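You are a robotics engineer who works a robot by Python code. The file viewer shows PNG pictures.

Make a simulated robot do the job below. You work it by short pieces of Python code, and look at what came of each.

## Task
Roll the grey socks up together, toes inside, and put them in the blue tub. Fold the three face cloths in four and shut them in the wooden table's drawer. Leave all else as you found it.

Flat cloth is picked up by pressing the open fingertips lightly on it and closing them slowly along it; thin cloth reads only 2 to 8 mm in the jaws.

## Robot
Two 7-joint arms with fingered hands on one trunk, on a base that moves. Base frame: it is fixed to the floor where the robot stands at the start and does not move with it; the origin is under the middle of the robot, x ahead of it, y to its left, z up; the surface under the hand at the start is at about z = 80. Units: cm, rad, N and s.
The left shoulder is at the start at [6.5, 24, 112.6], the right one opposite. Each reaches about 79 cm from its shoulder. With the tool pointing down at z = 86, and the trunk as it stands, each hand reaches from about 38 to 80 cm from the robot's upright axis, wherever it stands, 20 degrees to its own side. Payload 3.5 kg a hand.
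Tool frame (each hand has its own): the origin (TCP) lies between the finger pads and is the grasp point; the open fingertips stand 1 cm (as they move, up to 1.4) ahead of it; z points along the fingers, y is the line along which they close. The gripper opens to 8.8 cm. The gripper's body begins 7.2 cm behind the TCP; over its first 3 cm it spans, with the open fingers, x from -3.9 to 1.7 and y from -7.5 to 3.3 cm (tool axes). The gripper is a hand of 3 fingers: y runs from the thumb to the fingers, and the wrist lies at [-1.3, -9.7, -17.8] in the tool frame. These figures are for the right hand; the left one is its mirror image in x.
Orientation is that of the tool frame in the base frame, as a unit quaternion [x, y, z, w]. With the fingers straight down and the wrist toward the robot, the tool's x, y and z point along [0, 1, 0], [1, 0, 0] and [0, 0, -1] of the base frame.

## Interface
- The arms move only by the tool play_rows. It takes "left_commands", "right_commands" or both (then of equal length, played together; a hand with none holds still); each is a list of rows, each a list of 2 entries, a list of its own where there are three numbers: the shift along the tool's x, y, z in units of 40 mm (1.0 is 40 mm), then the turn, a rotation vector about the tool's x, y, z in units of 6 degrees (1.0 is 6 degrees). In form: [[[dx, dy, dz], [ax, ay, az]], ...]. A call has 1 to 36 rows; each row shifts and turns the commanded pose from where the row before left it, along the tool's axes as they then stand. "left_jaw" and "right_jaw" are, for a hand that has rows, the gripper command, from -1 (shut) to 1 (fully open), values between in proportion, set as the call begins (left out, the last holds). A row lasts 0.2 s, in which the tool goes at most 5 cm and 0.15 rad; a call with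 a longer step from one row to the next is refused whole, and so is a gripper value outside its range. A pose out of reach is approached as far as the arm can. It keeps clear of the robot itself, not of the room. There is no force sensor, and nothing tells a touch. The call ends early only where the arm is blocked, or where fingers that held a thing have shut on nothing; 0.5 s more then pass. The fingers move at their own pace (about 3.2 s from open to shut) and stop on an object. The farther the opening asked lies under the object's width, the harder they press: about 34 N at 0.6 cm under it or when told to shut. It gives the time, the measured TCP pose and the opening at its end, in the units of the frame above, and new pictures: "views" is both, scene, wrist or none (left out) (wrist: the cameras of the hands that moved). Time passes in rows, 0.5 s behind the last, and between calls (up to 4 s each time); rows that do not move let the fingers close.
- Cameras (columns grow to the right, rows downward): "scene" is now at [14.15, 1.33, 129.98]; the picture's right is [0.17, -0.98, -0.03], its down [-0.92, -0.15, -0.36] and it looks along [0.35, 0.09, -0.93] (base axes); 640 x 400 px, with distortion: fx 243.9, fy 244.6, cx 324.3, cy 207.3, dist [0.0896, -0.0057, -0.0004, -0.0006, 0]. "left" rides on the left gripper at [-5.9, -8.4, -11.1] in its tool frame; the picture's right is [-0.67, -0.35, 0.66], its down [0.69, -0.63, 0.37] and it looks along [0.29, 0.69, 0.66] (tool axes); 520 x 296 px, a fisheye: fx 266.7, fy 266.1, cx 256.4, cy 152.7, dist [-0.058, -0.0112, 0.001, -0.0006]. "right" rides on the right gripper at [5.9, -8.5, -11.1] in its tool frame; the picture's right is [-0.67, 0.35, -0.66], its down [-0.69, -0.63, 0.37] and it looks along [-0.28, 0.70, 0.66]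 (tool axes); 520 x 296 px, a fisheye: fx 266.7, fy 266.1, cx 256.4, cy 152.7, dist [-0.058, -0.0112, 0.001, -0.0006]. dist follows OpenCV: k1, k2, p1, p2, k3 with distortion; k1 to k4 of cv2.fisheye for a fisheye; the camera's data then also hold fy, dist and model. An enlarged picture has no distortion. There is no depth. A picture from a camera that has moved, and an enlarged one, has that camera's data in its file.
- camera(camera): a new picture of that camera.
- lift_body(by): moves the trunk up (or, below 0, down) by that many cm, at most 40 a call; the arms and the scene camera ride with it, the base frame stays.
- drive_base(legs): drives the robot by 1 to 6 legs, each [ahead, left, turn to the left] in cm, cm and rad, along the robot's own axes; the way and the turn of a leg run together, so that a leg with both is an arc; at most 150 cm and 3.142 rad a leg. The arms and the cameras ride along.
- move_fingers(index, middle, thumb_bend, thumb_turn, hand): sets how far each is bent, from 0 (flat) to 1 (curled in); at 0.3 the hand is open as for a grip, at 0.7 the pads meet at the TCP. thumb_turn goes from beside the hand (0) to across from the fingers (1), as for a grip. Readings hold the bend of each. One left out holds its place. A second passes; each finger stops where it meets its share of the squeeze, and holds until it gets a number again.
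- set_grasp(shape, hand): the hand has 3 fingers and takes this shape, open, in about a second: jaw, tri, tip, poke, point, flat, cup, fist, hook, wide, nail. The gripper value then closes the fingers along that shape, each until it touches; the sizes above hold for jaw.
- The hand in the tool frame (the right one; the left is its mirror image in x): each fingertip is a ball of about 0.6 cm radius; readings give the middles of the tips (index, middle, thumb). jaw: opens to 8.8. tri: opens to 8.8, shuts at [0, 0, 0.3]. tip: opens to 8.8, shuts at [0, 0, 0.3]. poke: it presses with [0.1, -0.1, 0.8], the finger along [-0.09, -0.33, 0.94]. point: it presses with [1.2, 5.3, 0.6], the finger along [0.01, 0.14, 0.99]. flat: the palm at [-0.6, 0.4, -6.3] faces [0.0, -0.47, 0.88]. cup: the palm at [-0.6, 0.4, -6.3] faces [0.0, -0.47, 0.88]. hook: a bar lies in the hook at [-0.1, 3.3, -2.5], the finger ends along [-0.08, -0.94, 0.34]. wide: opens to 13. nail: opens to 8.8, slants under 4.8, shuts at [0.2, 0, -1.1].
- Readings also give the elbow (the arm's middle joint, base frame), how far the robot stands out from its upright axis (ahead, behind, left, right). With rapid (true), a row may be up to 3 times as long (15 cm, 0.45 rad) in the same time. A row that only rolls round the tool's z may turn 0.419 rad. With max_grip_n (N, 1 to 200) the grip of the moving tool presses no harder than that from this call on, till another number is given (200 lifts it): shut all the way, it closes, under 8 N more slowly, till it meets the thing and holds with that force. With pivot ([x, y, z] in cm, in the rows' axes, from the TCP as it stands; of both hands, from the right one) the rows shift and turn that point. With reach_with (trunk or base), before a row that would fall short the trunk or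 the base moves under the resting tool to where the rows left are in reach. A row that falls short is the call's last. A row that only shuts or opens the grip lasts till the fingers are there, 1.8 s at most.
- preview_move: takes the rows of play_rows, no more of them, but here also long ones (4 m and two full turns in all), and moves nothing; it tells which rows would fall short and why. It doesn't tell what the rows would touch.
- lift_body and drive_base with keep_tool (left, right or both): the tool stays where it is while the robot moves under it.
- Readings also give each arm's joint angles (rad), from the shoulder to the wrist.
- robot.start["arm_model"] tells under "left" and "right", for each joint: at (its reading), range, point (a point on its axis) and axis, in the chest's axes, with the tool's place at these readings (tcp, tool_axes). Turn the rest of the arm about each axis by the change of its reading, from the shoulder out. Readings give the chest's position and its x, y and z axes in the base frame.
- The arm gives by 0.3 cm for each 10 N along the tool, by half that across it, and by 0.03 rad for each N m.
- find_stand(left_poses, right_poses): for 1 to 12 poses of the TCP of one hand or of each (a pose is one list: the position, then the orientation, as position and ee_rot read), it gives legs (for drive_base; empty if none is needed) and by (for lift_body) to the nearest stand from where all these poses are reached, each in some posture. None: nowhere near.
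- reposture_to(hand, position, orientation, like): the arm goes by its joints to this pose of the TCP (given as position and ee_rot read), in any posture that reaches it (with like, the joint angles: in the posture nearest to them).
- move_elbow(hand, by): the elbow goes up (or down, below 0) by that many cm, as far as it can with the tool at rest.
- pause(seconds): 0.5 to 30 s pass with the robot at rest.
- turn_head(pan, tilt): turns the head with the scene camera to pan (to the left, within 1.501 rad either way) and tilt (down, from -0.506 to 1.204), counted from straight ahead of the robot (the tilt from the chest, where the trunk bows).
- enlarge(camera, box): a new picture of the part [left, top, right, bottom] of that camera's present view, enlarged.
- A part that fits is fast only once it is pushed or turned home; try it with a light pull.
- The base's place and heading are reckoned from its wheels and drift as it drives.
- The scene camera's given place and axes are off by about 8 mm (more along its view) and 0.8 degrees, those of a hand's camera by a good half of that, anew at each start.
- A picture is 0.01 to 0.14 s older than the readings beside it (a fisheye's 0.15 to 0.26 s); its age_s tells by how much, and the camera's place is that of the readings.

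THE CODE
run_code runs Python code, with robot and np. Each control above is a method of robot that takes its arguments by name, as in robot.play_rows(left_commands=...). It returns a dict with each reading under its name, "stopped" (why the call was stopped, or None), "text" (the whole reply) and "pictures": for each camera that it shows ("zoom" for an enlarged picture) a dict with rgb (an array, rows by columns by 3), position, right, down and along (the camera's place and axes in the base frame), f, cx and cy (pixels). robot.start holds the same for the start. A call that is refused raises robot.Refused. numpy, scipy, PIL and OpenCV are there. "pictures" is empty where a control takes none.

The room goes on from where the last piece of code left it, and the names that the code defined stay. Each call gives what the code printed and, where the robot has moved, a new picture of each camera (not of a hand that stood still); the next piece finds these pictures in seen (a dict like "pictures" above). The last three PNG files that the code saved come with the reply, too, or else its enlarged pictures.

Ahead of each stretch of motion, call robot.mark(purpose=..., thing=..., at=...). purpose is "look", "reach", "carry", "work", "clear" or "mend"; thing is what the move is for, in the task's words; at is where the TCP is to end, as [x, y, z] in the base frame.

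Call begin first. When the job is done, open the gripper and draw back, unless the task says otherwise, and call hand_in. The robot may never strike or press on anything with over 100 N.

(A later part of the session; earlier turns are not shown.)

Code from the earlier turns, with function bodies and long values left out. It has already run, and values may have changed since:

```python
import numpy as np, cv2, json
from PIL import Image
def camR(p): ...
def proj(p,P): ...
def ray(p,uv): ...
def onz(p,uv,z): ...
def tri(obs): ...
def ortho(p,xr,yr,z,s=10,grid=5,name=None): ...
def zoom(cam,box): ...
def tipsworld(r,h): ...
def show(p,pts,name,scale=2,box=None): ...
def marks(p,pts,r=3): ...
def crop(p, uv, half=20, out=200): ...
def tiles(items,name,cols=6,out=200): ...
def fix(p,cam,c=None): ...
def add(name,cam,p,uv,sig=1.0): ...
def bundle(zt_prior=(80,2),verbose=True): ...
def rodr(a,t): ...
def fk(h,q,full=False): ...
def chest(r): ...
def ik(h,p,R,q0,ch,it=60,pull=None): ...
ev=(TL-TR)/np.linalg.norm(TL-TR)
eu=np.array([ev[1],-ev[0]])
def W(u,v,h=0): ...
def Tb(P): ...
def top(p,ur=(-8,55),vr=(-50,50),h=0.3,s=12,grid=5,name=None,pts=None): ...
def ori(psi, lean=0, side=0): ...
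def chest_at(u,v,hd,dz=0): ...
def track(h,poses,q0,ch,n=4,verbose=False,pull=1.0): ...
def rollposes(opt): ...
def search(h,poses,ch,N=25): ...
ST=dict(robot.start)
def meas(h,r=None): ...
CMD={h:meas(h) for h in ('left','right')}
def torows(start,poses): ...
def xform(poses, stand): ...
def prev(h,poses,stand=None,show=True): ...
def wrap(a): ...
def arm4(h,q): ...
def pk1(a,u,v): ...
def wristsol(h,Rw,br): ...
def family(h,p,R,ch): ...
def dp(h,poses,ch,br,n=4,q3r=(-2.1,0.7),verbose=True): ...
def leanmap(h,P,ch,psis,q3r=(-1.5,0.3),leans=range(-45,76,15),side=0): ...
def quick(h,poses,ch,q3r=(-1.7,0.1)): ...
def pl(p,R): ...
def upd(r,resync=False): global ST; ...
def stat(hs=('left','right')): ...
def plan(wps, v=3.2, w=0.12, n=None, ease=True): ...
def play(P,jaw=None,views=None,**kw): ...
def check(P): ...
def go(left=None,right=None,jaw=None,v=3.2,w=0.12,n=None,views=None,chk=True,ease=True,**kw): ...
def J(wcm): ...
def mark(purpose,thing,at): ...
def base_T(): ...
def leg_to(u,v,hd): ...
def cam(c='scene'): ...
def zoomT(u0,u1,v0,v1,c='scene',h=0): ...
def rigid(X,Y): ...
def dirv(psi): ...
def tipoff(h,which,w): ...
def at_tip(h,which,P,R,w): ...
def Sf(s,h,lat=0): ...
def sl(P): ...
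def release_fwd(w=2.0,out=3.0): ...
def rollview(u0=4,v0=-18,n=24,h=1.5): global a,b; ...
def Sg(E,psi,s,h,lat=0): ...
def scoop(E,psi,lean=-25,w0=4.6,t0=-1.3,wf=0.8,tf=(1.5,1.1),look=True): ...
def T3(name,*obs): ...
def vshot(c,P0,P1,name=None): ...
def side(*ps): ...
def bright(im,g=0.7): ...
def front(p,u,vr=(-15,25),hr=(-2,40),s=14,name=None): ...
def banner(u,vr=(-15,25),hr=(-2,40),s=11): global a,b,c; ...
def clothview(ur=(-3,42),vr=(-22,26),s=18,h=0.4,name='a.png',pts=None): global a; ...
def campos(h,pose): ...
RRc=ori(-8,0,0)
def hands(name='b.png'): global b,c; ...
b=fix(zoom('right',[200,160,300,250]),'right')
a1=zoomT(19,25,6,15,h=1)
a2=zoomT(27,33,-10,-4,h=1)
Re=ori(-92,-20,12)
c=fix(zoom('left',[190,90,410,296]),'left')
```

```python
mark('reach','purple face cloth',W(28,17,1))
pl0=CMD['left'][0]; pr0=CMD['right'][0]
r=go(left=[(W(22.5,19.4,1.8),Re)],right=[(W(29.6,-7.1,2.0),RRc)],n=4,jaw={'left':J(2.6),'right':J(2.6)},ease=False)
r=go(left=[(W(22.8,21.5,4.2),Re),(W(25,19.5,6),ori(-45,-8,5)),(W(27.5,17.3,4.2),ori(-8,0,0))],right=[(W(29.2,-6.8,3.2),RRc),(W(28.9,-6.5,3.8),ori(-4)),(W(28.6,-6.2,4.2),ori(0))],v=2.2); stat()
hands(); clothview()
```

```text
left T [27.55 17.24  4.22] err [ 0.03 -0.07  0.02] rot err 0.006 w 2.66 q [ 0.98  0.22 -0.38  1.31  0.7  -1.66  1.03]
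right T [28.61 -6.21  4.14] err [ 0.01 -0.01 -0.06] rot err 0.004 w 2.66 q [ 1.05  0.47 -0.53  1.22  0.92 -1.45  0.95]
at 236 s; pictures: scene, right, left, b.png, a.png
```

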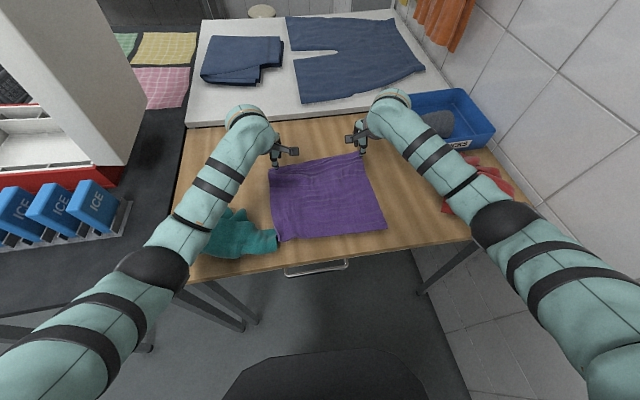

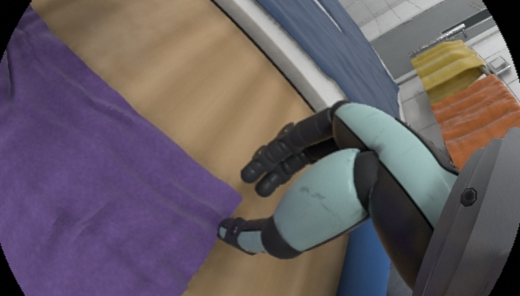

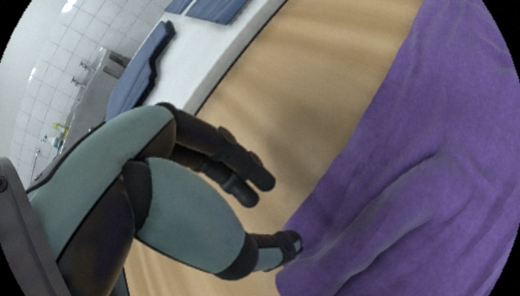

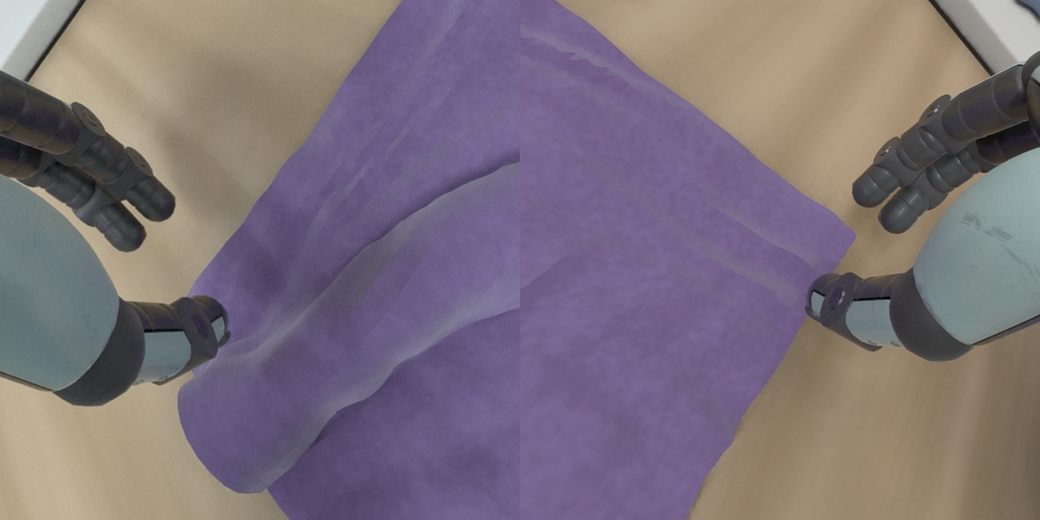

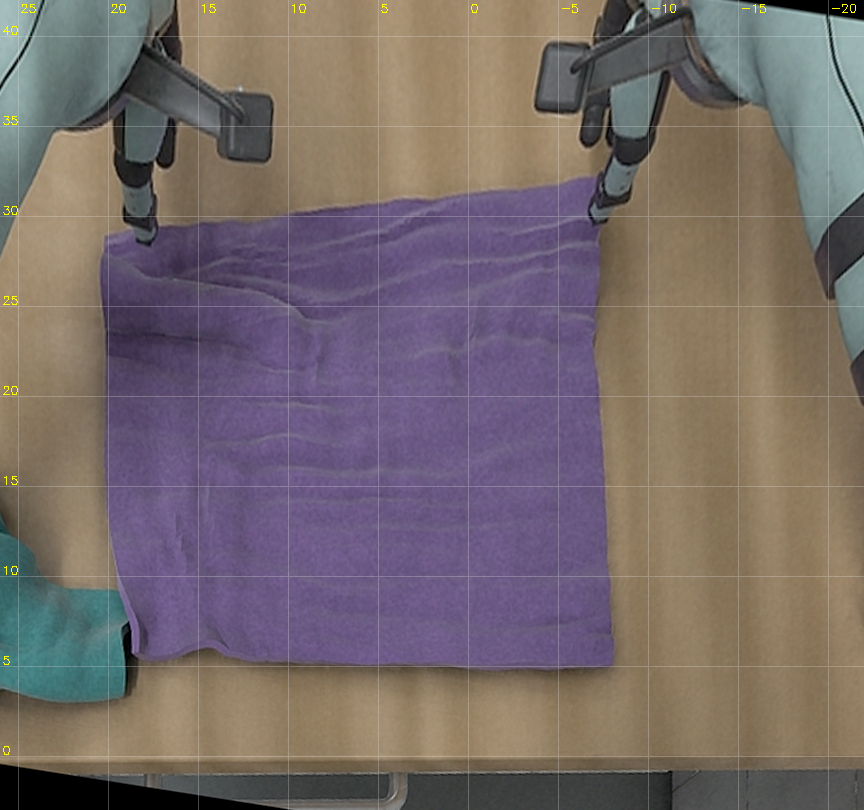

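```python
print(Tb(ST['left_elbow']),Tb(ST['right_elbow']))
RL=ori(4); RR=ori(4)
pL=W(26.9,18.0,0.72); pR=W(29.7,-5.2,0.72)
r=go(left=[(pL+[0,0,1.5],RL),(pL,RL)],right=[(pR+[0,0,1.5],RR),(pR,RR)],v=[1.5,0.9],jaw={'left':J(2.5),'right':J(2.5)})
r=go(left=[(pL,RL)],right=[(pR,RR)],n=6,jaw={'left':-1,'right':-1},max_grip_n=10); stat()
for h in ('left','right'): print(h,ST[h+'_fingertips'],ST[h+'_bend'])
hands(); clothview()
```

```text
[-4.37 36.44 14.22] [ -7.31 -19.31  17.82]
left T [26.83 17.93  1.08] err [-0.08 -0.06  0.36] rot err 0.006 w 0.0 q [ 0.95  0.21 -0.44  1.27  0.59 -1.67  1.28]
right T [29.64 -5.16  1.08] err [-0.05  0.05  0.36] rot err 0.003 w 0.0 q [ 1.07  0.42 -0.57  1.06  0.9  -1.28  0.79]
left [[-0.59, 0.19, 0.45], [1.0, 0.34, 0.52], [0.0, -0.98, 0.39]] [0.7, 0.71, 0.7, 1.0]
right [[0.51, 0.11, 0.27], [-1.02, -0.02, 0.33], [0.0, -1.09, 0.26]] [0.71, 0.72, 0.66, 1.0]
at 240 s; pictures: scene, right, left, b.png, a.png
```

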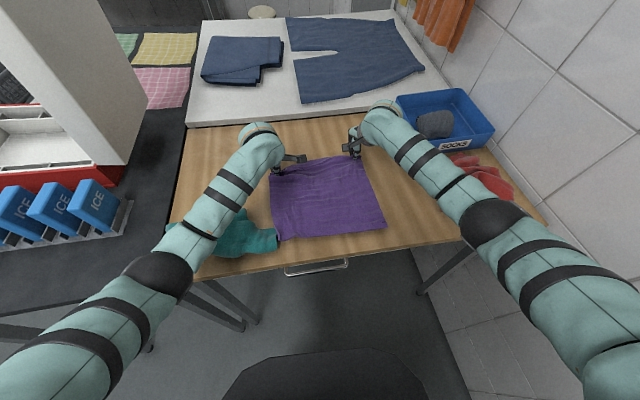

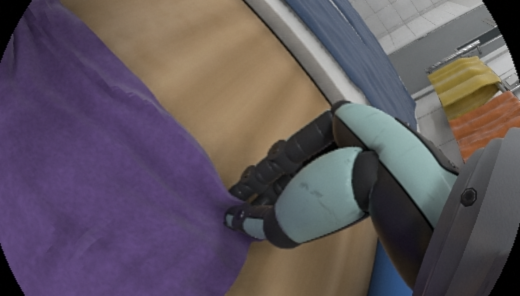

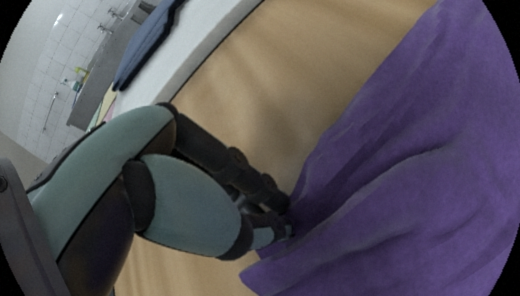

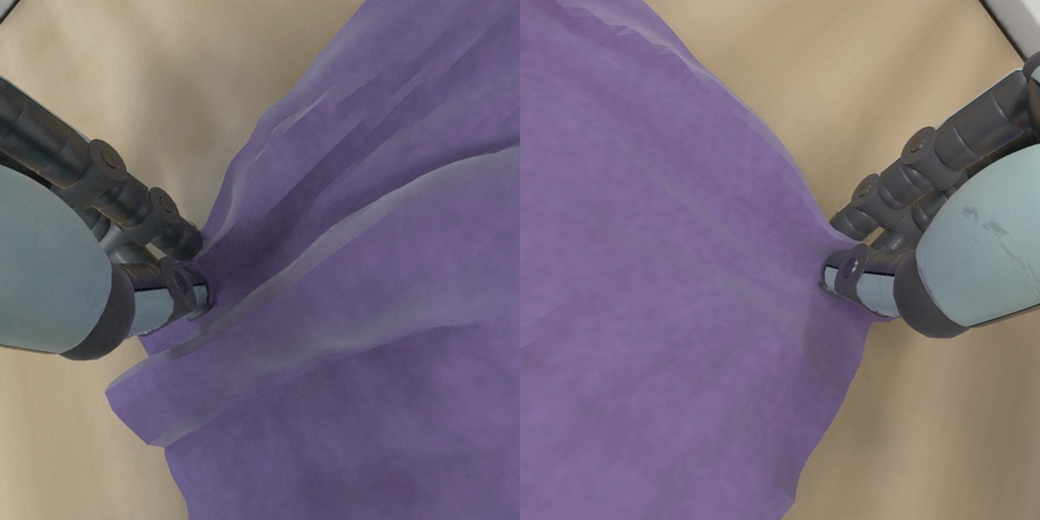

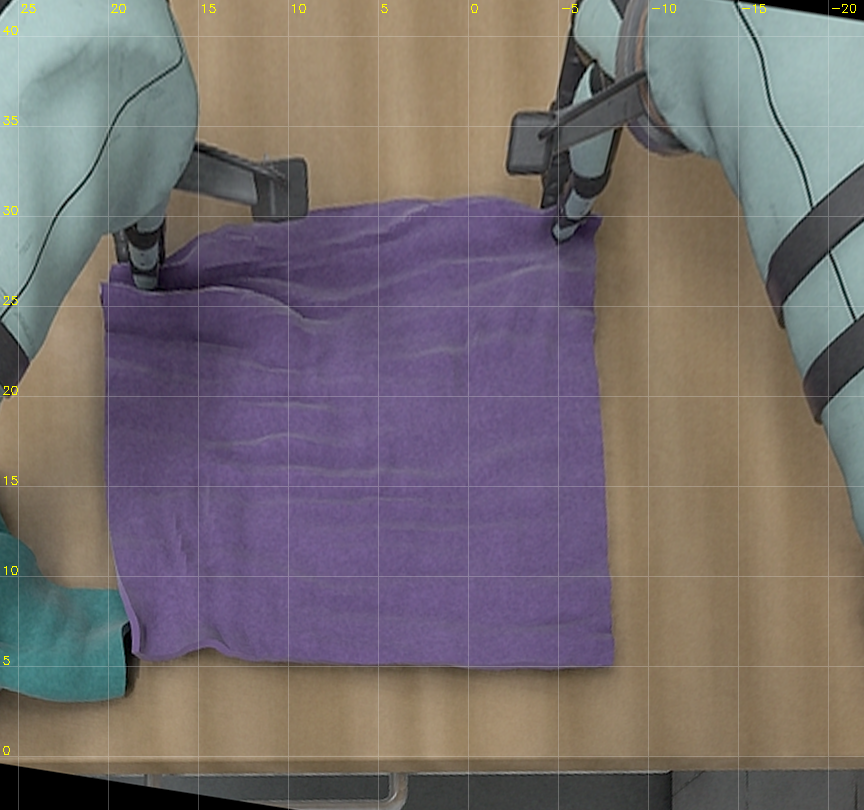

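```python
mark('work','purple face cloth',W(6.5,-6,1.8))
Lw=[(W(26,17.9,4.5),ori(3,-4)),(W(21.5,17.8,9.2),ori(2,-10)),(W(17.5,17.6,10.3),ori(0,-15)),(W(12,17.4,7.3),ori(0,-22)),(W(7.0,17.3,2.4),ori(0,-28))]
Rw=[(W(27.2,-5.3,4.5),ori(3,-4)),(W(22,-5.5,9.2),ori(2,-10)),(W(17.5,-5.7,10.3),ori(0,-15)),(W(12,-5.9,7.3),ori(0,-22)),(W(6.7,-6.0,2.4),ori(0,-28))]
r=go(left=Lw,right=Rw,v=2.0); stat(); print(Tb(ST['left_elbow']),Tb(ST['right_elbow']))
hands(); clothview(ur=(-3,27),s=20,pts=[(4.9,-8),(5.4,18.6),(5.1,5)])
```

```text
left T [ 7.03 17.21  2.38] err [ 0.01 -0.1  -0.02] rot err 0.003 w 0.0 q [ 0.42  0.37 -0.92  2.16 -0.03 -1.83  1.67]
right T [ 6.65 -6.    2.41] err [-0.05  0.01  0.01] rot err 0.005 w 0.0 q [ 0.26  0.72 -0.65  2.29  0.09 -1.35  1.4 ]
[-18.58  44.4    4.82] [-28.76 -28.68   8.72]
at 244 s; pictures: scene, right, left, b.png, a.png
```

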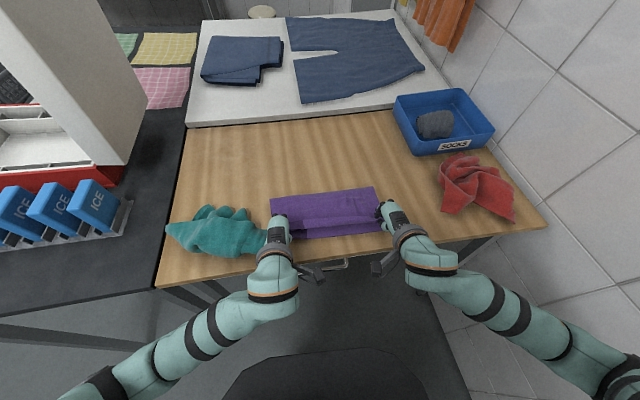

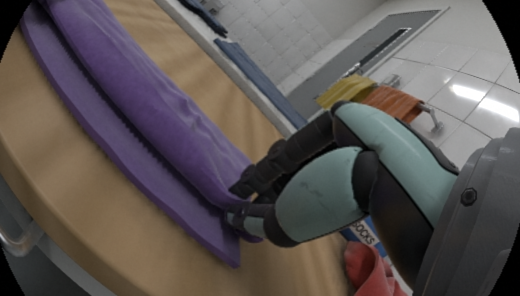

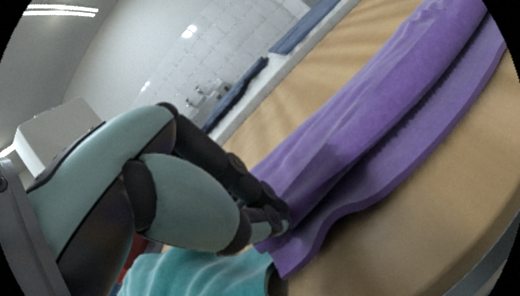

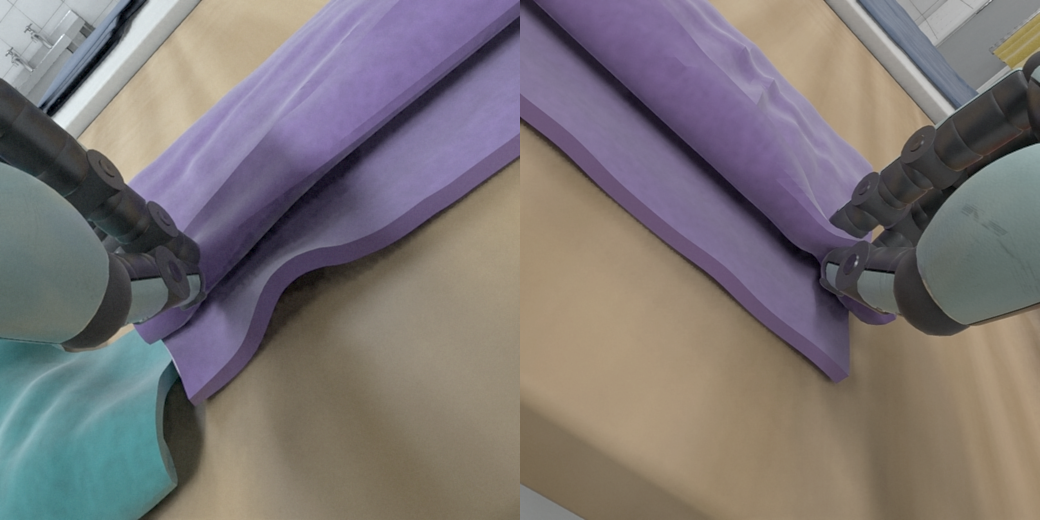

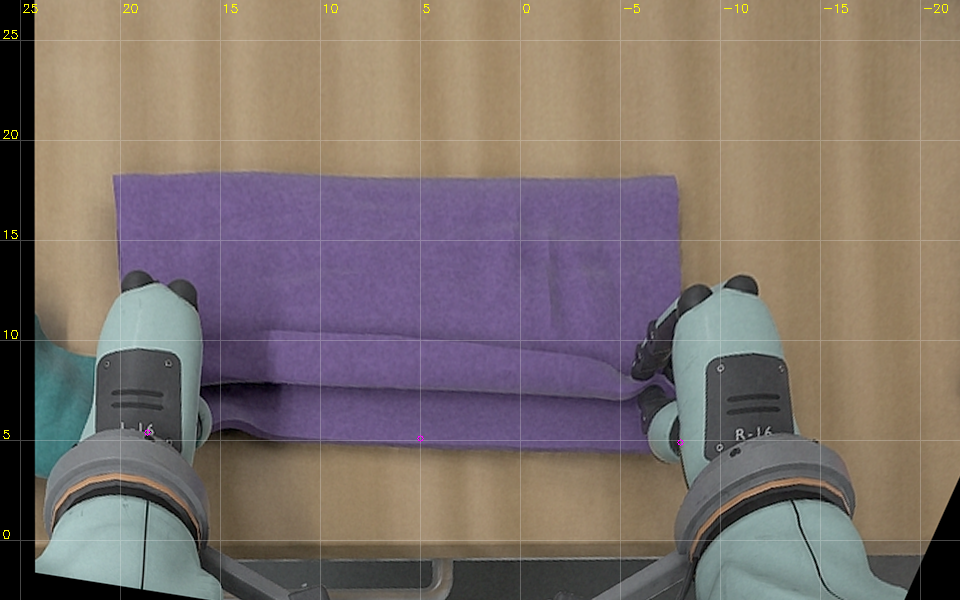

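```python
print(campos('right',(W(6.2,-5.8,2.6),ori(0,-52))))
r=go(left=[(W(6.6,17.1,2.7),ori(0,-52))],right=[(W(6.2,-5.8,2.7),ori(0,-52))],v=1.0,w=0.09); stat(); print(Tb(ST['left_elbow']),Tb(ST['right_elbow']))
hands(); clothview(ur=(-3,27),s=20,pts=[(4.9,-8),(5.4,18.6),(5.1,5)])
```

```text
[-7.75  0.1   2.78]
left T [ 6.67 17.07  2.69] err [ 0.06 -0.04 -0.01] rot err 0.004 w 0.0 q [ 0.43  0.45 -1.16  2.02 -0.59 -1.72  1.98]
right T [ 6.17 -5.76  2.68] err [-0.02  0.05 -0.02] rot err 0.005 w 0.0 q [ 0.09  0.67 -0.72  2.16 -0.81 -0.98  1.75]
[-18.63  46.52   5.42] [-34.03 -27.44   7.52]
at 246 s; pictures: scene, right, left, b.png, a.png
```

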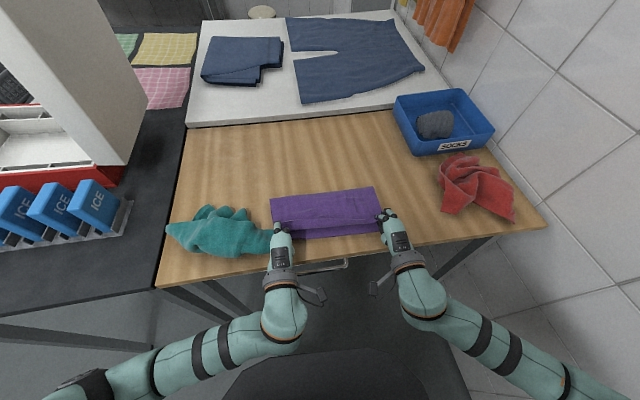

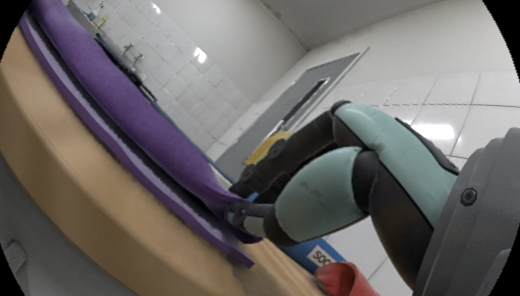

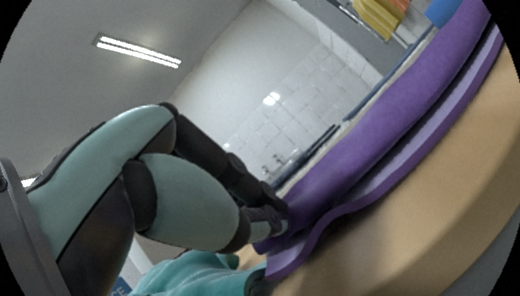

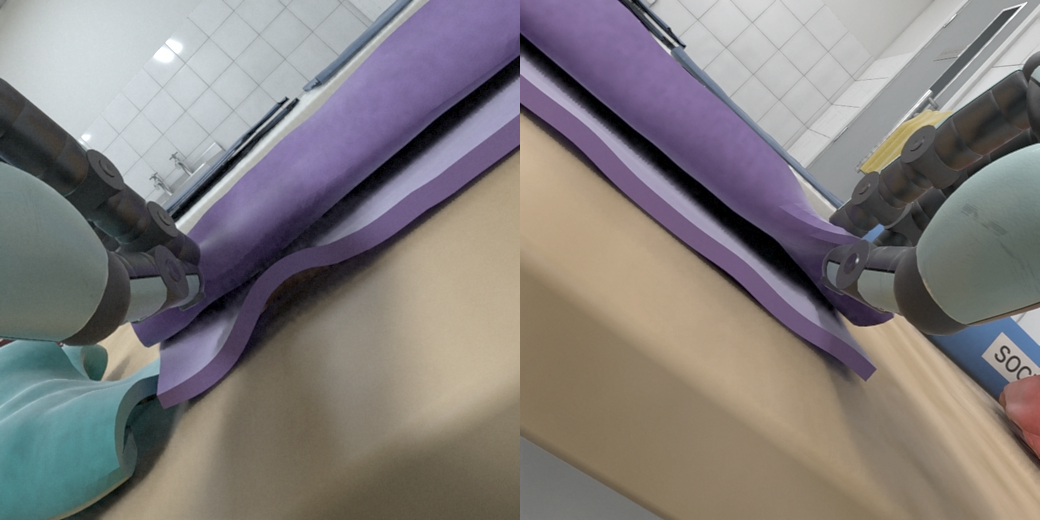

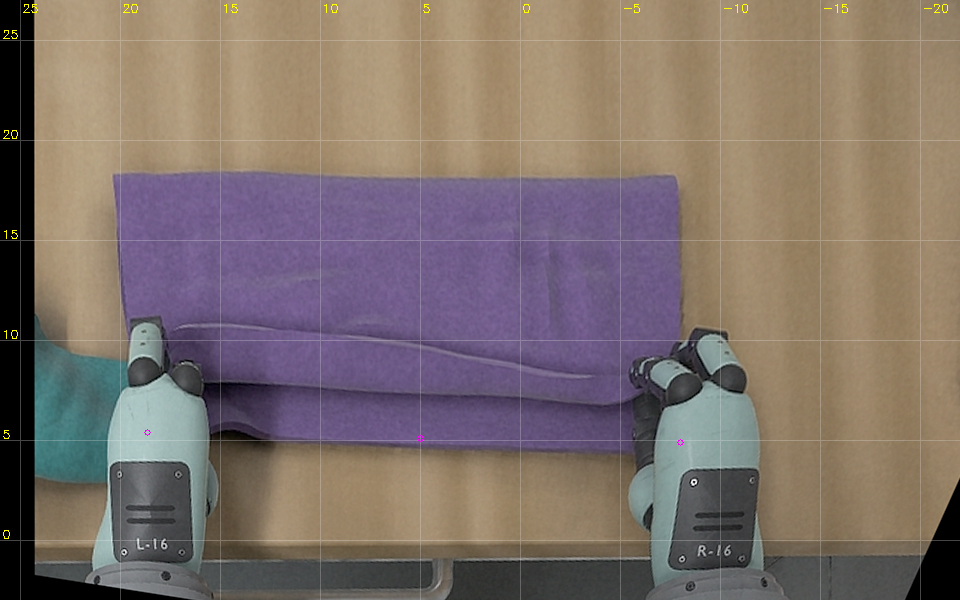

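```python
mark('clear','purple face cloth',W(1,-6,6))
Rq=ori(0,-50)
r=go(left=[(W(6.2,17.2,2.4),Rq)],right=[(W(5.9,-5.9,2.4),Rq)],n=3,jaw={'left':J(1.6),'right':J(1.6)},ease=False)
r=go(left=[(W(2.5,17.4,2.8),Rq),(W(1.5,18,8),ori(-10,-35))],right=[(W(2.2,-6.1,2.8),Rq),(W(1.5,-7,8),ori(10,-35))],v=[1.3,2.2]); stat()
hands(); clothview(ur=(-3,27),s=20)
```

```text
PREVIEW ['right hand would fall short: row 7 (row 7: joint 4 at its end (1 is at the shoulder); short by 0.6 cm and 0.017 rad; the last pose is in reach with the trunk moved by 5.0 cm; with reach_with the robot looks for a place from which the rows are in reach)']
Traceback (most recent call last):
  File "code83", line 5, in <module>
    r=go(left=[(W(2.5,17.4,2.8),Rq),(W(1.5,18,8),ori(-10,-35))],right=[(W(2.2,-6.1,2.8),Rq),(W(1.5,-7,8),ori(10,-35))],v=[1.3,2.2]); stat()
  File "code18", line 55, in go
    if chk and not check(P): raise RuntimeError('would fall short')
                             ^^^^^^^^^^^^^^^^^^^^^^^^^^^^^^^^^^^^^^
RuntimeError: would fall short
at 247 s; pictures: scene, right, left
```

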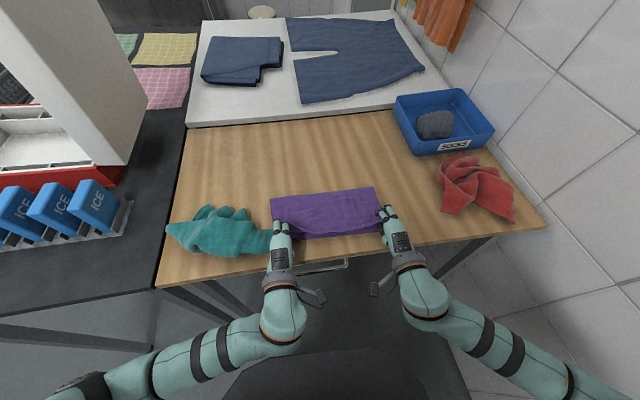

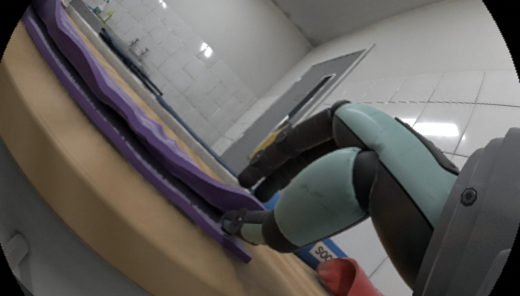

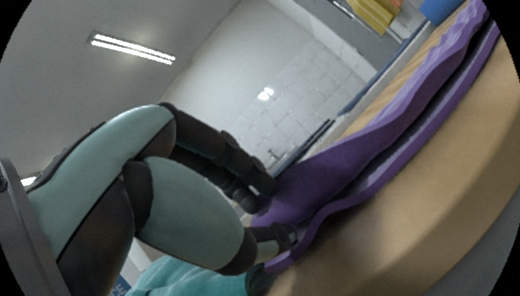

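```python
r=go(left=[(W(2.8,17.4,2.6),Rq)],right=[(W(2.6,-6.1,2.6),Rq)],v=1.3); stat()
wl=fix(zoom('left',[170,0,520,296]),'left'); wr=fix(zoom('right',[0,0,350,296]),'right')
Image.fromarray(bright(side(wl,wr))).save('b.png')
clothview(ur=(-3,27),s=20)
```

```text
left T [ 2.85 17.36  2.58] err [ 0.04 -0.05 -0.02] rot err 0.008 w 1.78 q [ 0.37  0.45 -1.21  2.11 -0.61 -1.8   1.96]
right T [ 2.55 -6.12  2.59] err [-0.05 -0.01 -0.01] rot err 0.004 w 1.5 q [-0.01  0.71 -0.73  2.26 -0.83 -1.    1.74]
at 249 s; pictures: scene, right, left, b.png, a.png
```

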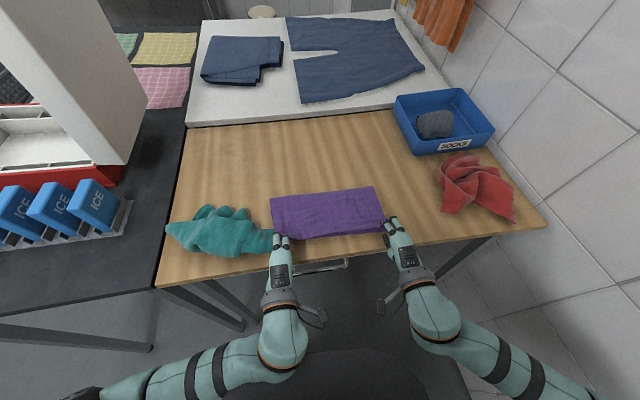

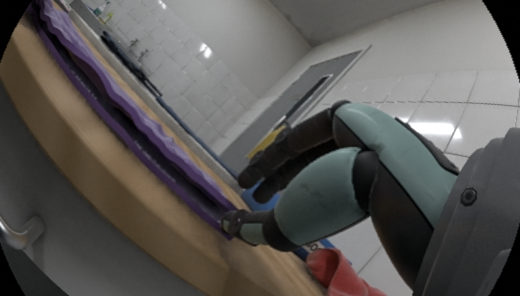

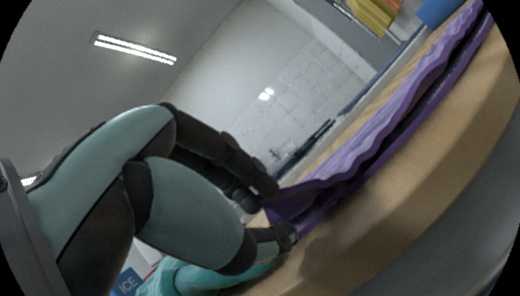

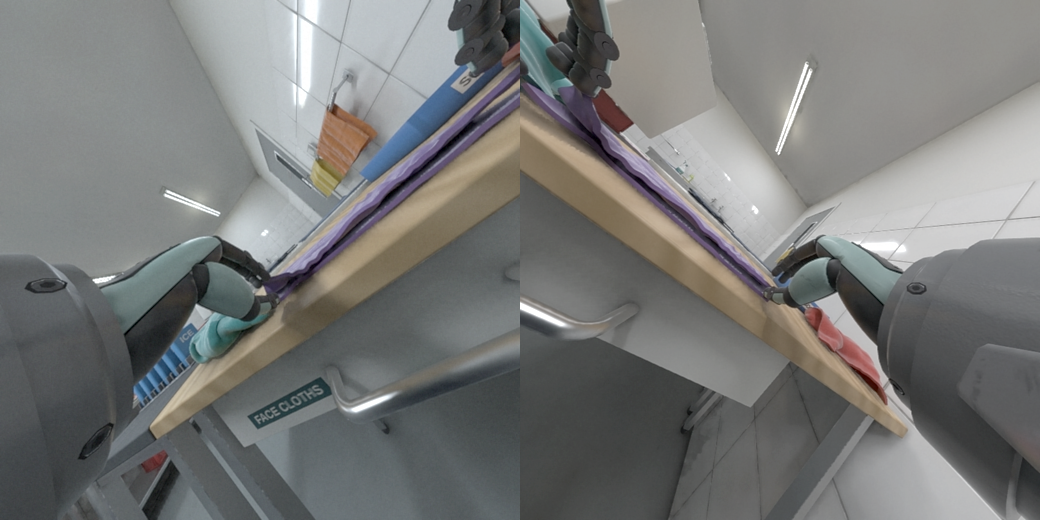

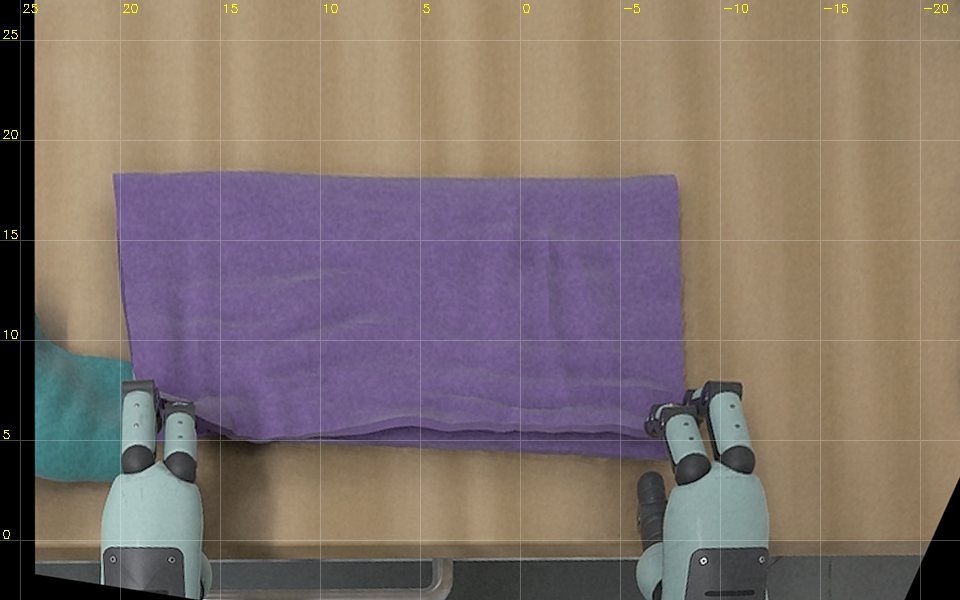

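```python
def onu(p,uv,u):
    d=ray(p,uv); o=Tb(p['position']); dT=np.c_[d[:,:2]@eu,d[:,:2]@ev,d[:,2]]; return o+dT*((u-o[0])/dT[:,0])[:,None]
for u in (2,3,3.5,4,5):
    print(u,'R mount',onu(wr,(112,309),u).round(1),'L mount',onu(wl,(331,371),u).round(1),'R corner',onu(wr,(232,407),u).round(1),'L corner',onu(wl,(244,447),u).round(1))
for u in (-0.5,0,0.5): print(u,'bar',onu(wr,[(58,329),(10,314)],u).round(1).tolist(),onu(wl,[(356,409),(500,357)],u).round(1).tolist())
print('table underside',onu(wr,(100,246),-0.5),onu(wl,(400,270),-0.5))
c=fix(zoom('left',[220,140,380,296]),'left'); Image.fromarray(bright(c['rgb'])).save('b.png')
```

```text
2 R mount [[ 2.   2.  -7.2]] L mount [[ 2.  18.  -7.3]] R corner [[  2.  -15.1 -10.3]] L corner [[  2.   35.3 -10.9]]
3 R mount [[ 3.   2.2 -8. ]] L mount [[ 3.  18.5 -8.3]] R corner [[  3.  -16.2 -11.3]] L corner [[  3.   37.3 -12.1]]
3.5 R mount [[ 3.5  2.3 -8.4]] L mount [[ 3.5 18.8 -8.8]] R corner [[  3.5 -16.8 -11.9]] L corner [[  3.5  38.3 -12.8]]
4 R mount [[ 4.   2.3 -8.9]] L mount [[ 4.  19.1 -9.2]] R corner [[  4.  -17.3 -12.4]] L corner [[  4.   39.3 -13.4]]
5 R mount [[ 5.   2.5 -9.7]] L mount [[  5.   19.6 -10.2]] R corner [[  5.  -18.5 -13.5]] L corner [[  5.   41.3 -14.6]]
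-0.5 bar [[-0.5, 2.7, -7.7], [-0.5, 4.9, -8.1]] [[-0.5, 17.3, -8.1], [-0.5, 8.7, -8.2]]
0 bar [[-0.0, 2.9, -8.3], [0.0, 5.1, -8.7]] [[0.0, 17.6, -8.8], [0.0, 8.5, -8.9]]
0.5 bar [[0.5, 3.0, -8.8], [0.5, 5.4, -9.2]] [[0.5, 17.9, -9.4], [0.5, 8.3, -9.5]]
table underside [[-0.5   4.62 -2.2 ]] [[-0.5   8.69 -1.68]]
at 249 s; pictures: b.png
```

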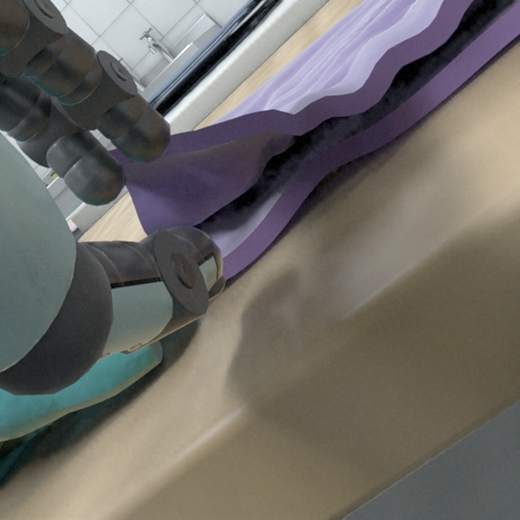

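```python
for u in (30,34,38,42,46,50):
    r=prev('right',[(W(10,-6,12),ori(0,-10)),(W(u,-6,1),ori(0,0))],show=False); print(u,r['text'].split('\n')[0][:230])
for st in [(-45,12,0,0),(-45,12,0,6),(-47,12,0,0)]:
    ch=chest_at(*st)
    print(st)
    print(' pick L',np.round(quick('left',[(W(7.3,6,1),ori(-90,0,0)),(W(7.3,6,16),ori(-90,0,0))],ch)[-1],2),' R',np.round(quick('right',[(W(15.8,6,1),ori(90,0,-8)),(W(15.8,6,16),ori(90,0,-8))],ch)[-1],2))
    for v in (-12,0,12,24,32):
        print('  place v',v,'L',np.round(quick('left',[(W(-13,v,4),ori(-90)),(W(-13,v,-9),ori(-90))],ch)[-1],2),'R',np.round(quick('right',[(W(-4.5,v,4),ori(90)),(W(-4.5,v,-9),ori(90))],ch)[-1],2),
          '| swapped L',np.round(quick('left',[(W(-4.5,v,4),ori(-90)),(W(-4.5,v,-9),ori(-90))],ch)[-1],2),'R',np.round(quick('right',[(W(-13,v,4),ori(90)),(W(-13,v,-9),ori(90))],ch)[-1],2))
```

```text
30 every row is in reach
34 every row is in reach
38 right hand would fall short: row 2 (row 2: the arm is stretched; short by 2.3 cm and 0.017 rad; the last pose is in reach with the trunk moved by -15.0 cm; with reach_with the robot looks for a place from which the rows are in rea
42 right hand would fall short: row 2 (row 2: the arm is stretched; short by 5.9 cm and 0.017 rad; the last pose is in reach with the trunk moved by -20.0 cm; with reach_with the robot looks for a place from which the rows are in rea
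46 right hand would fall short: row 2 (row 2: the arm is stretched; short by 9.6 cm and 0.035 rad; the last pose is in reach with the trunk moved by -20.0 cm; with reach_with the robot looks for a place from which the rows are in rea
50 right hand would fall short: row 2 (row 2: the arm is stretched; short by 13.3 cm and 0.052 rad; no clear posture reaches the last pose from here; it does with the base 10.0 cm ahead and 0.0 to the left and the trunk moved by -15.
(-45, 12, 0, 0)
 pick L [0.65 0.8 ]  R [0.47 0.63]
  place v -12 L [0.47 0.33] R [0.57 0.83] | swapped L [0.46 0.25] R [0.26 0.54]
  place v 0 L [-0.4   0.72] R [0.51 0.77] | swapped L [0.79 0.65] R [0.19 0.49]
  place v 12 L [0.32 0.59] R [0.61 0.87] | swapped L [0.61 0.87] R [0.32 0.59]
  place v 24 L [0.19 0.49] R [0.79 0.65] | swapped L [0.51 0.77] R [-0.42  0.71]
  place v 32 L [0.22 0.51] R [0.58 0.42] | swapped L [0.53 0.8 ] R [-0.76  0.47]
(-45, 12, 0, 6)
 pick L [0.5  0.78]  R [0.28 0.61]
  place v -12 L [-0.91  0.24] R [0.67 0.95] | swapped L [ 0.38 -9.  ] R [0.37 0.73]
  place v 0 L [-0.79  0.65] R [0.61 0.94] | swapped L [0.73 0.58] R [0.31 0.67]
  place v 12 L [0.42 0.77] R [0.71 0.84] | swapped L [0.71 0.84] R [0.42 0.77]
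  place v 24 L [0.31 0.67] R [0.73 0.58] | swapped L [0.61 0.95] R [-0.79  0.65]
  place v 32 L [0.33 0.69] R [0.53 0.19] | swapped L [0.63 0.98] R [-0.82  0.39]
(-47, 12, 0, 0)
 pick L [0.52 0.68]  R [0.29 0.49]
  place v -12 L [0.48 0.32] R [0.64 0.91] | swapped L [0.44 0.09] R [0.33 0.61]
  place v 0 L [-0.7   0.72] R [0.59 0.85] | swapped L [0.79 0.64] R [0.26 0.55]
  place v 12 L [0.38 0.64] R [0.69 0.91] | swapped L [0.69 0.91] R [0.39 0.65]
  place v 24 L [0.26 0.55] R [0.78 0.64] | swapped L [0.59 0.85] R [-0.7   0.71]
  place v 32 L [0.29 0.57] R [0.57 0.38] | swapped L [0.61 0.87] R [-0.77  0.47]
at 249 s; pictures: scene
```

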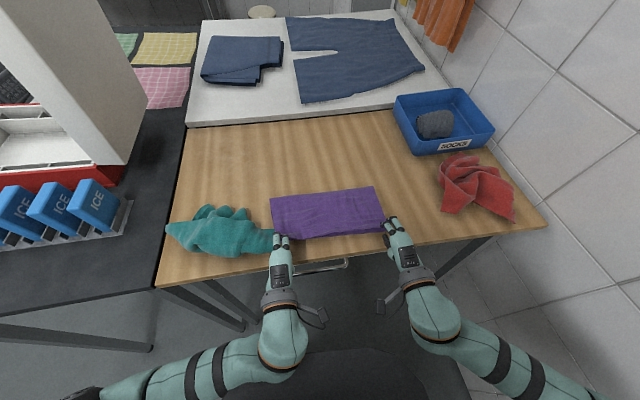

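```python
mark('reach','drawer',W(-0.4,5,-8))
lg=leg_to(-46.5,14,0); print(lg)
r=upd(robot.drive_base(legs=[lg]),True); print(base_T(),ST['stands out']); stat()
for psi,ln,v in [(30,-72,5.5),(40,-72,5),(50,-72,4.5),(40,-62,5),(20,-72,6)]:
    R=ori(psi,ln); z=Tb(W(0,0,0)+R[:,2])
    L=[(W(-8,v-3,-3),ori(psi,-62)),(W(0.3,v,-8)-5*R[:,2],R),(W(0.3,v,-8),R),(W(-8,v,-8),R),(W(-15,v,-8),R),(W(-19,v,-8),R),(W(-22,v,-8),R)]
    r=prev('right',L,show=False); print(psi,ln,r['text'].split('\n')[0][:200], campos('right',L[2]).round(0))
clothview(ur=(-12,27),s=18)
```

```text
[-8.98262381914183, -0.891669213906029, 0.07812111774438418]
(np.float64(-46.27006687568439), np.float64(13.800444940283352), np.float64(-0.12153109460352357)) [44.0, 26.0, 40.0, 50.0]
left T [-6.28 19.98  2.53] err [0. 0. 0.] rot err 0.000 w 1.78 q [ 0.37  0.45 -1.21  2.1  -0.61 -1.79  1.96]
right T [-4.78 -3.41  2.54] err [0. 0. 0.] rot err 0.000 w 1.5 q [-0.01  0.71 -0.73  2.25 -0.83 -1.    1.74]
30 -72 right hand would fall short: row 5, 6, 7 (row 5: the arm would meet the robot's body; short by 4.4 cm and 0.0 rad; no clear posture reaches the last pose from here; it does with the base 0.0 cm ahead  [-14.   4. -13.]
40 -72 right hand would fall short: row 5, 6, 7 (row 5: the arm would meet the robot's body; short by 1.6 cm and 0.0 rad; the last pose is in reach with the trunk moved by -15.0 cm; with reach_with the robot [-14.   1. -13.]
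50 -72 right hand would fall short: row 5, 6, 7 (row 5: the arm would meet the robot's body; short by 0.6 cm and 0.0 rad; the last pose is in reach with the trunk moved by -15.0 cm; with reach_with the robot [-13.  -2. -13.]
40 -62 right hand would fall short: row 5, 6, 7 (row 5: the arm would meet the robot's body; short by 2.6 cm and 0.0 rad; the last pose is in reach with the trunk moved by -5.0 cm; with reach_with the robot  [-14.   1. -10.]
20 -72 right hand would fall short: row 4, 5, 6, 7 (row 4: the arm would meet the robot's body; short by 0.8 cm and 0.0 rad; the last pose is in reach with the trunk moved by -15.0 cm; with reach_with the ro [-14.   7. -13.]
at 250 s; pictures: scene, right, left, a.png
```

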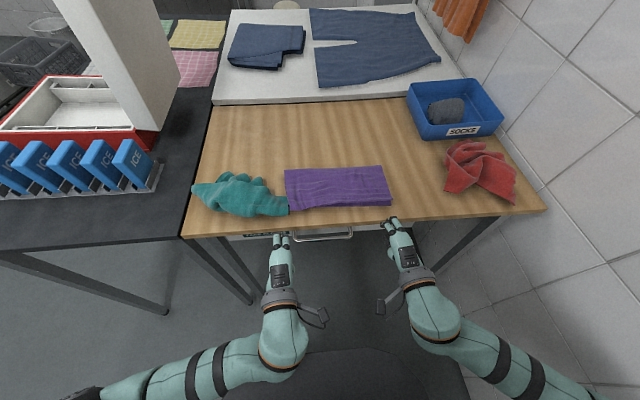

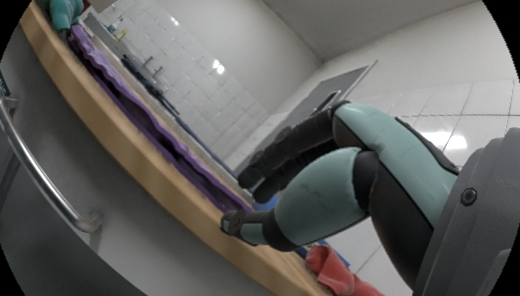

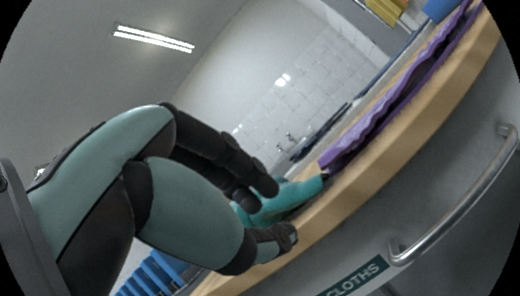

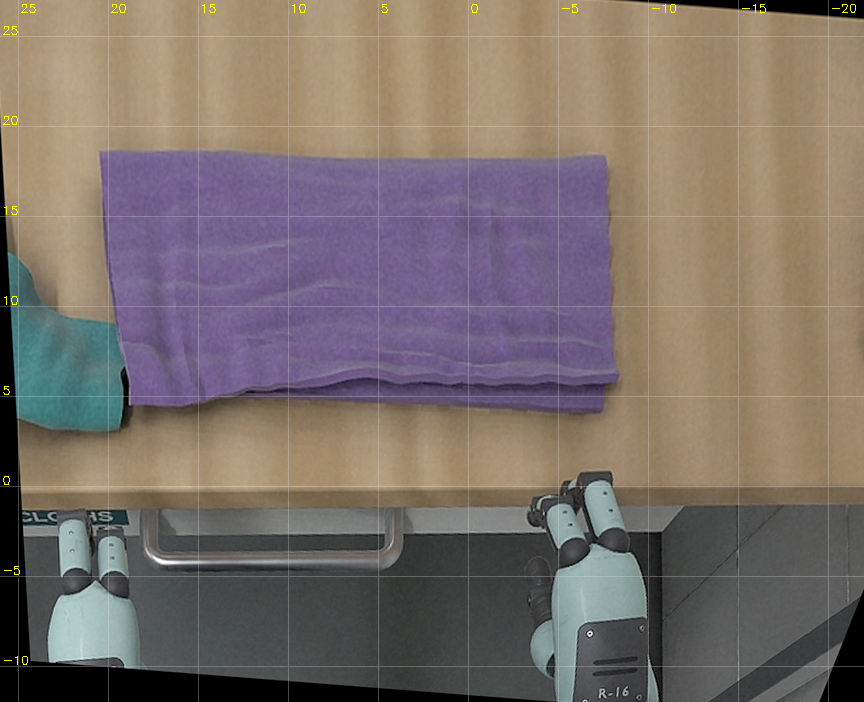

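```python
hs=zoomT(-3,4,0,21,h=-8); hr=fix(zoom('right',[0,80,130,260]),'right'); hl=fix(zoom('left',[370,110,520,290]),'left')
pp=[W(-0.4,v,-8) for v in (3.5,6.5,10,17)]
Image.fromarray(bright(marks(hs,pp))).save('a.png'); Image.fromarray(bright(np.hstack([marks(hl,pp),marks(hr,pp)]))).save('b.png')
```

```text
at 250 s; pictures: a.png, b.png
```

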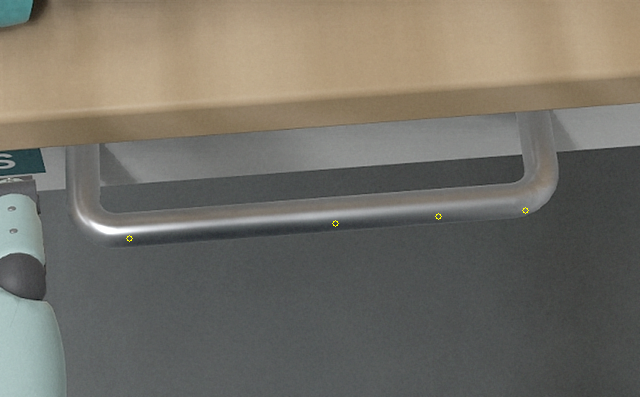

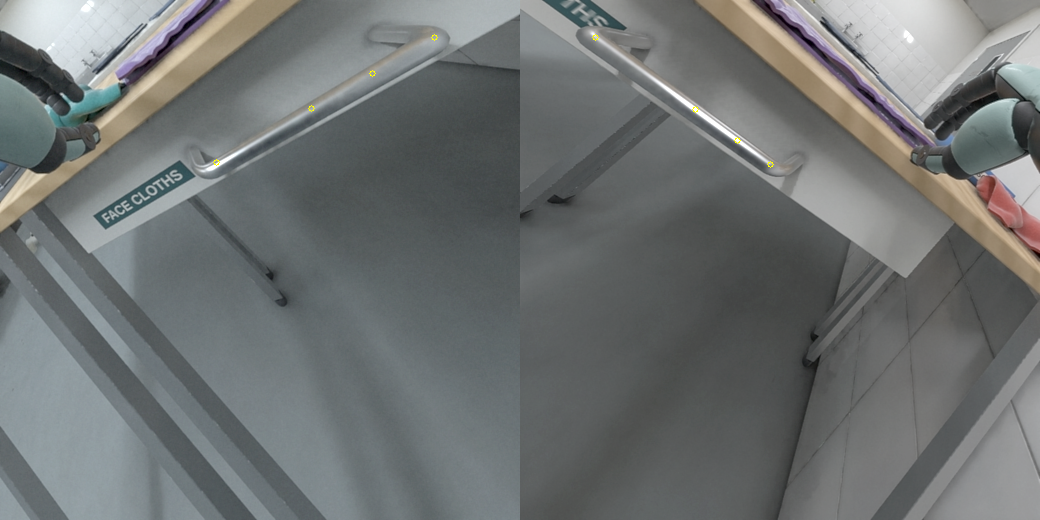

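```python
Rh=ori(18,-72); ph=W(0.7,7,-8.5)
r=go(right=[(W(-7.5,0,-2),ori(12,-62)),(ph-5*Rh[:,2],Rh)],left=[(W(-3,20.5,7),ori(-25,-35)),(W(2,20,11),ori(-50,-18))],jaw={'right':J(3.6),'left':J(5)},v=2.5); stat()
b=fix(zoom('right',[110,60,330,296]),'right'); hs=zoomT(-5,4,0,21,h=-8)
pp=[W(0.1,v,-8.3) for v in (3.5,7,10,14)]
Image.fromarray(bright(marks(b,pp))).save('b.png')
```

```text
left T [ 1.95 20.02 11.  ] err [-0.05  0.03 -0.  ] rot err 0.005 w 4.88 q [ 1.33  1.14 -1.35  2.15  0.84 -0.65  1.07]
right T [-3.79  5.5  -7.02] err [ 0.03 -0.03 -0.07] rot err 0.001 w 3.59 q [ 0.2   0.47 -1.    1.49 -1.77 -1.18  2.76]
at 254 s; pictures: scene, right, left, b.png
```

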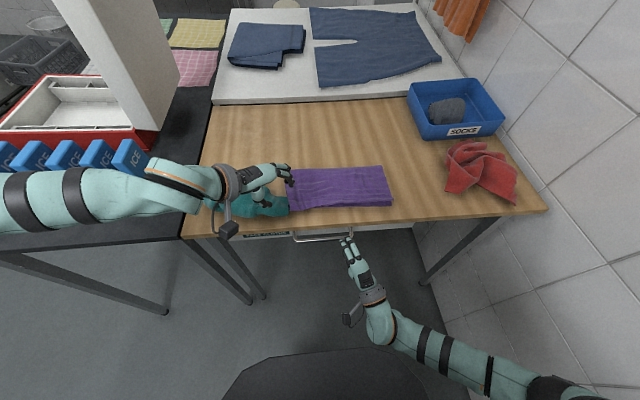

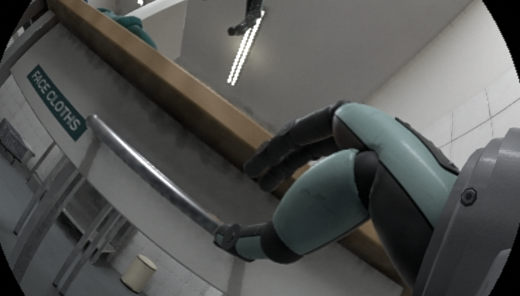

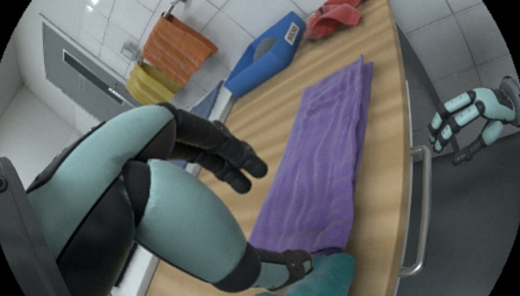

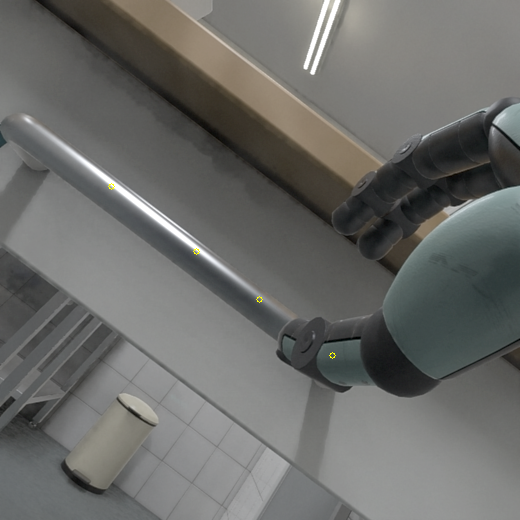

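```python
print(Tb(ST['left_elbow']),Tb(ST['right_elbow']))
r=go(right=[(ph,Rh)],v=1.5)
r=go(right=[(ph,Rh)],n=6,jaw={'right':-1},max_grip_n=30); stat(['right']); print(ST['right_fingertips'])
mark('work','drawer',W(-21,7,-8.5))
r=go(right=[(W(-5.3,7,-8.5),Rh)],v=1.0); stat(['right'])
b=fix(zoom('right',[110,60,330,296]),'right'); Image.fromarray(bright(b['rgb'])).save('b.png')
```

```text
[-16.65  58.31  31.62] [-37.03 -21.65   4.42]
right T [ 0.97  6.95 -8.84] err [ 0.26 -0.1  -0.34] rot err 0.001 w 0.31 q [ 0.32  0.37 -0.99  1.27 -1.77 -1.2   2.85]
[[0.5, 0.21, 0.12], [-0.69, -0.17, -0.08], [0.02, -0.48, 0.09]]
right T [-5.02  6.97 -8.84] err [ 0.28 -0.08 -0.34] rot err 0.001 w 0.24 q [ 0.19  0.42 -1.03  1.41 -1.78 -1.24  2.8 ]
at 260 s; pictures: scene, right, b.png
```

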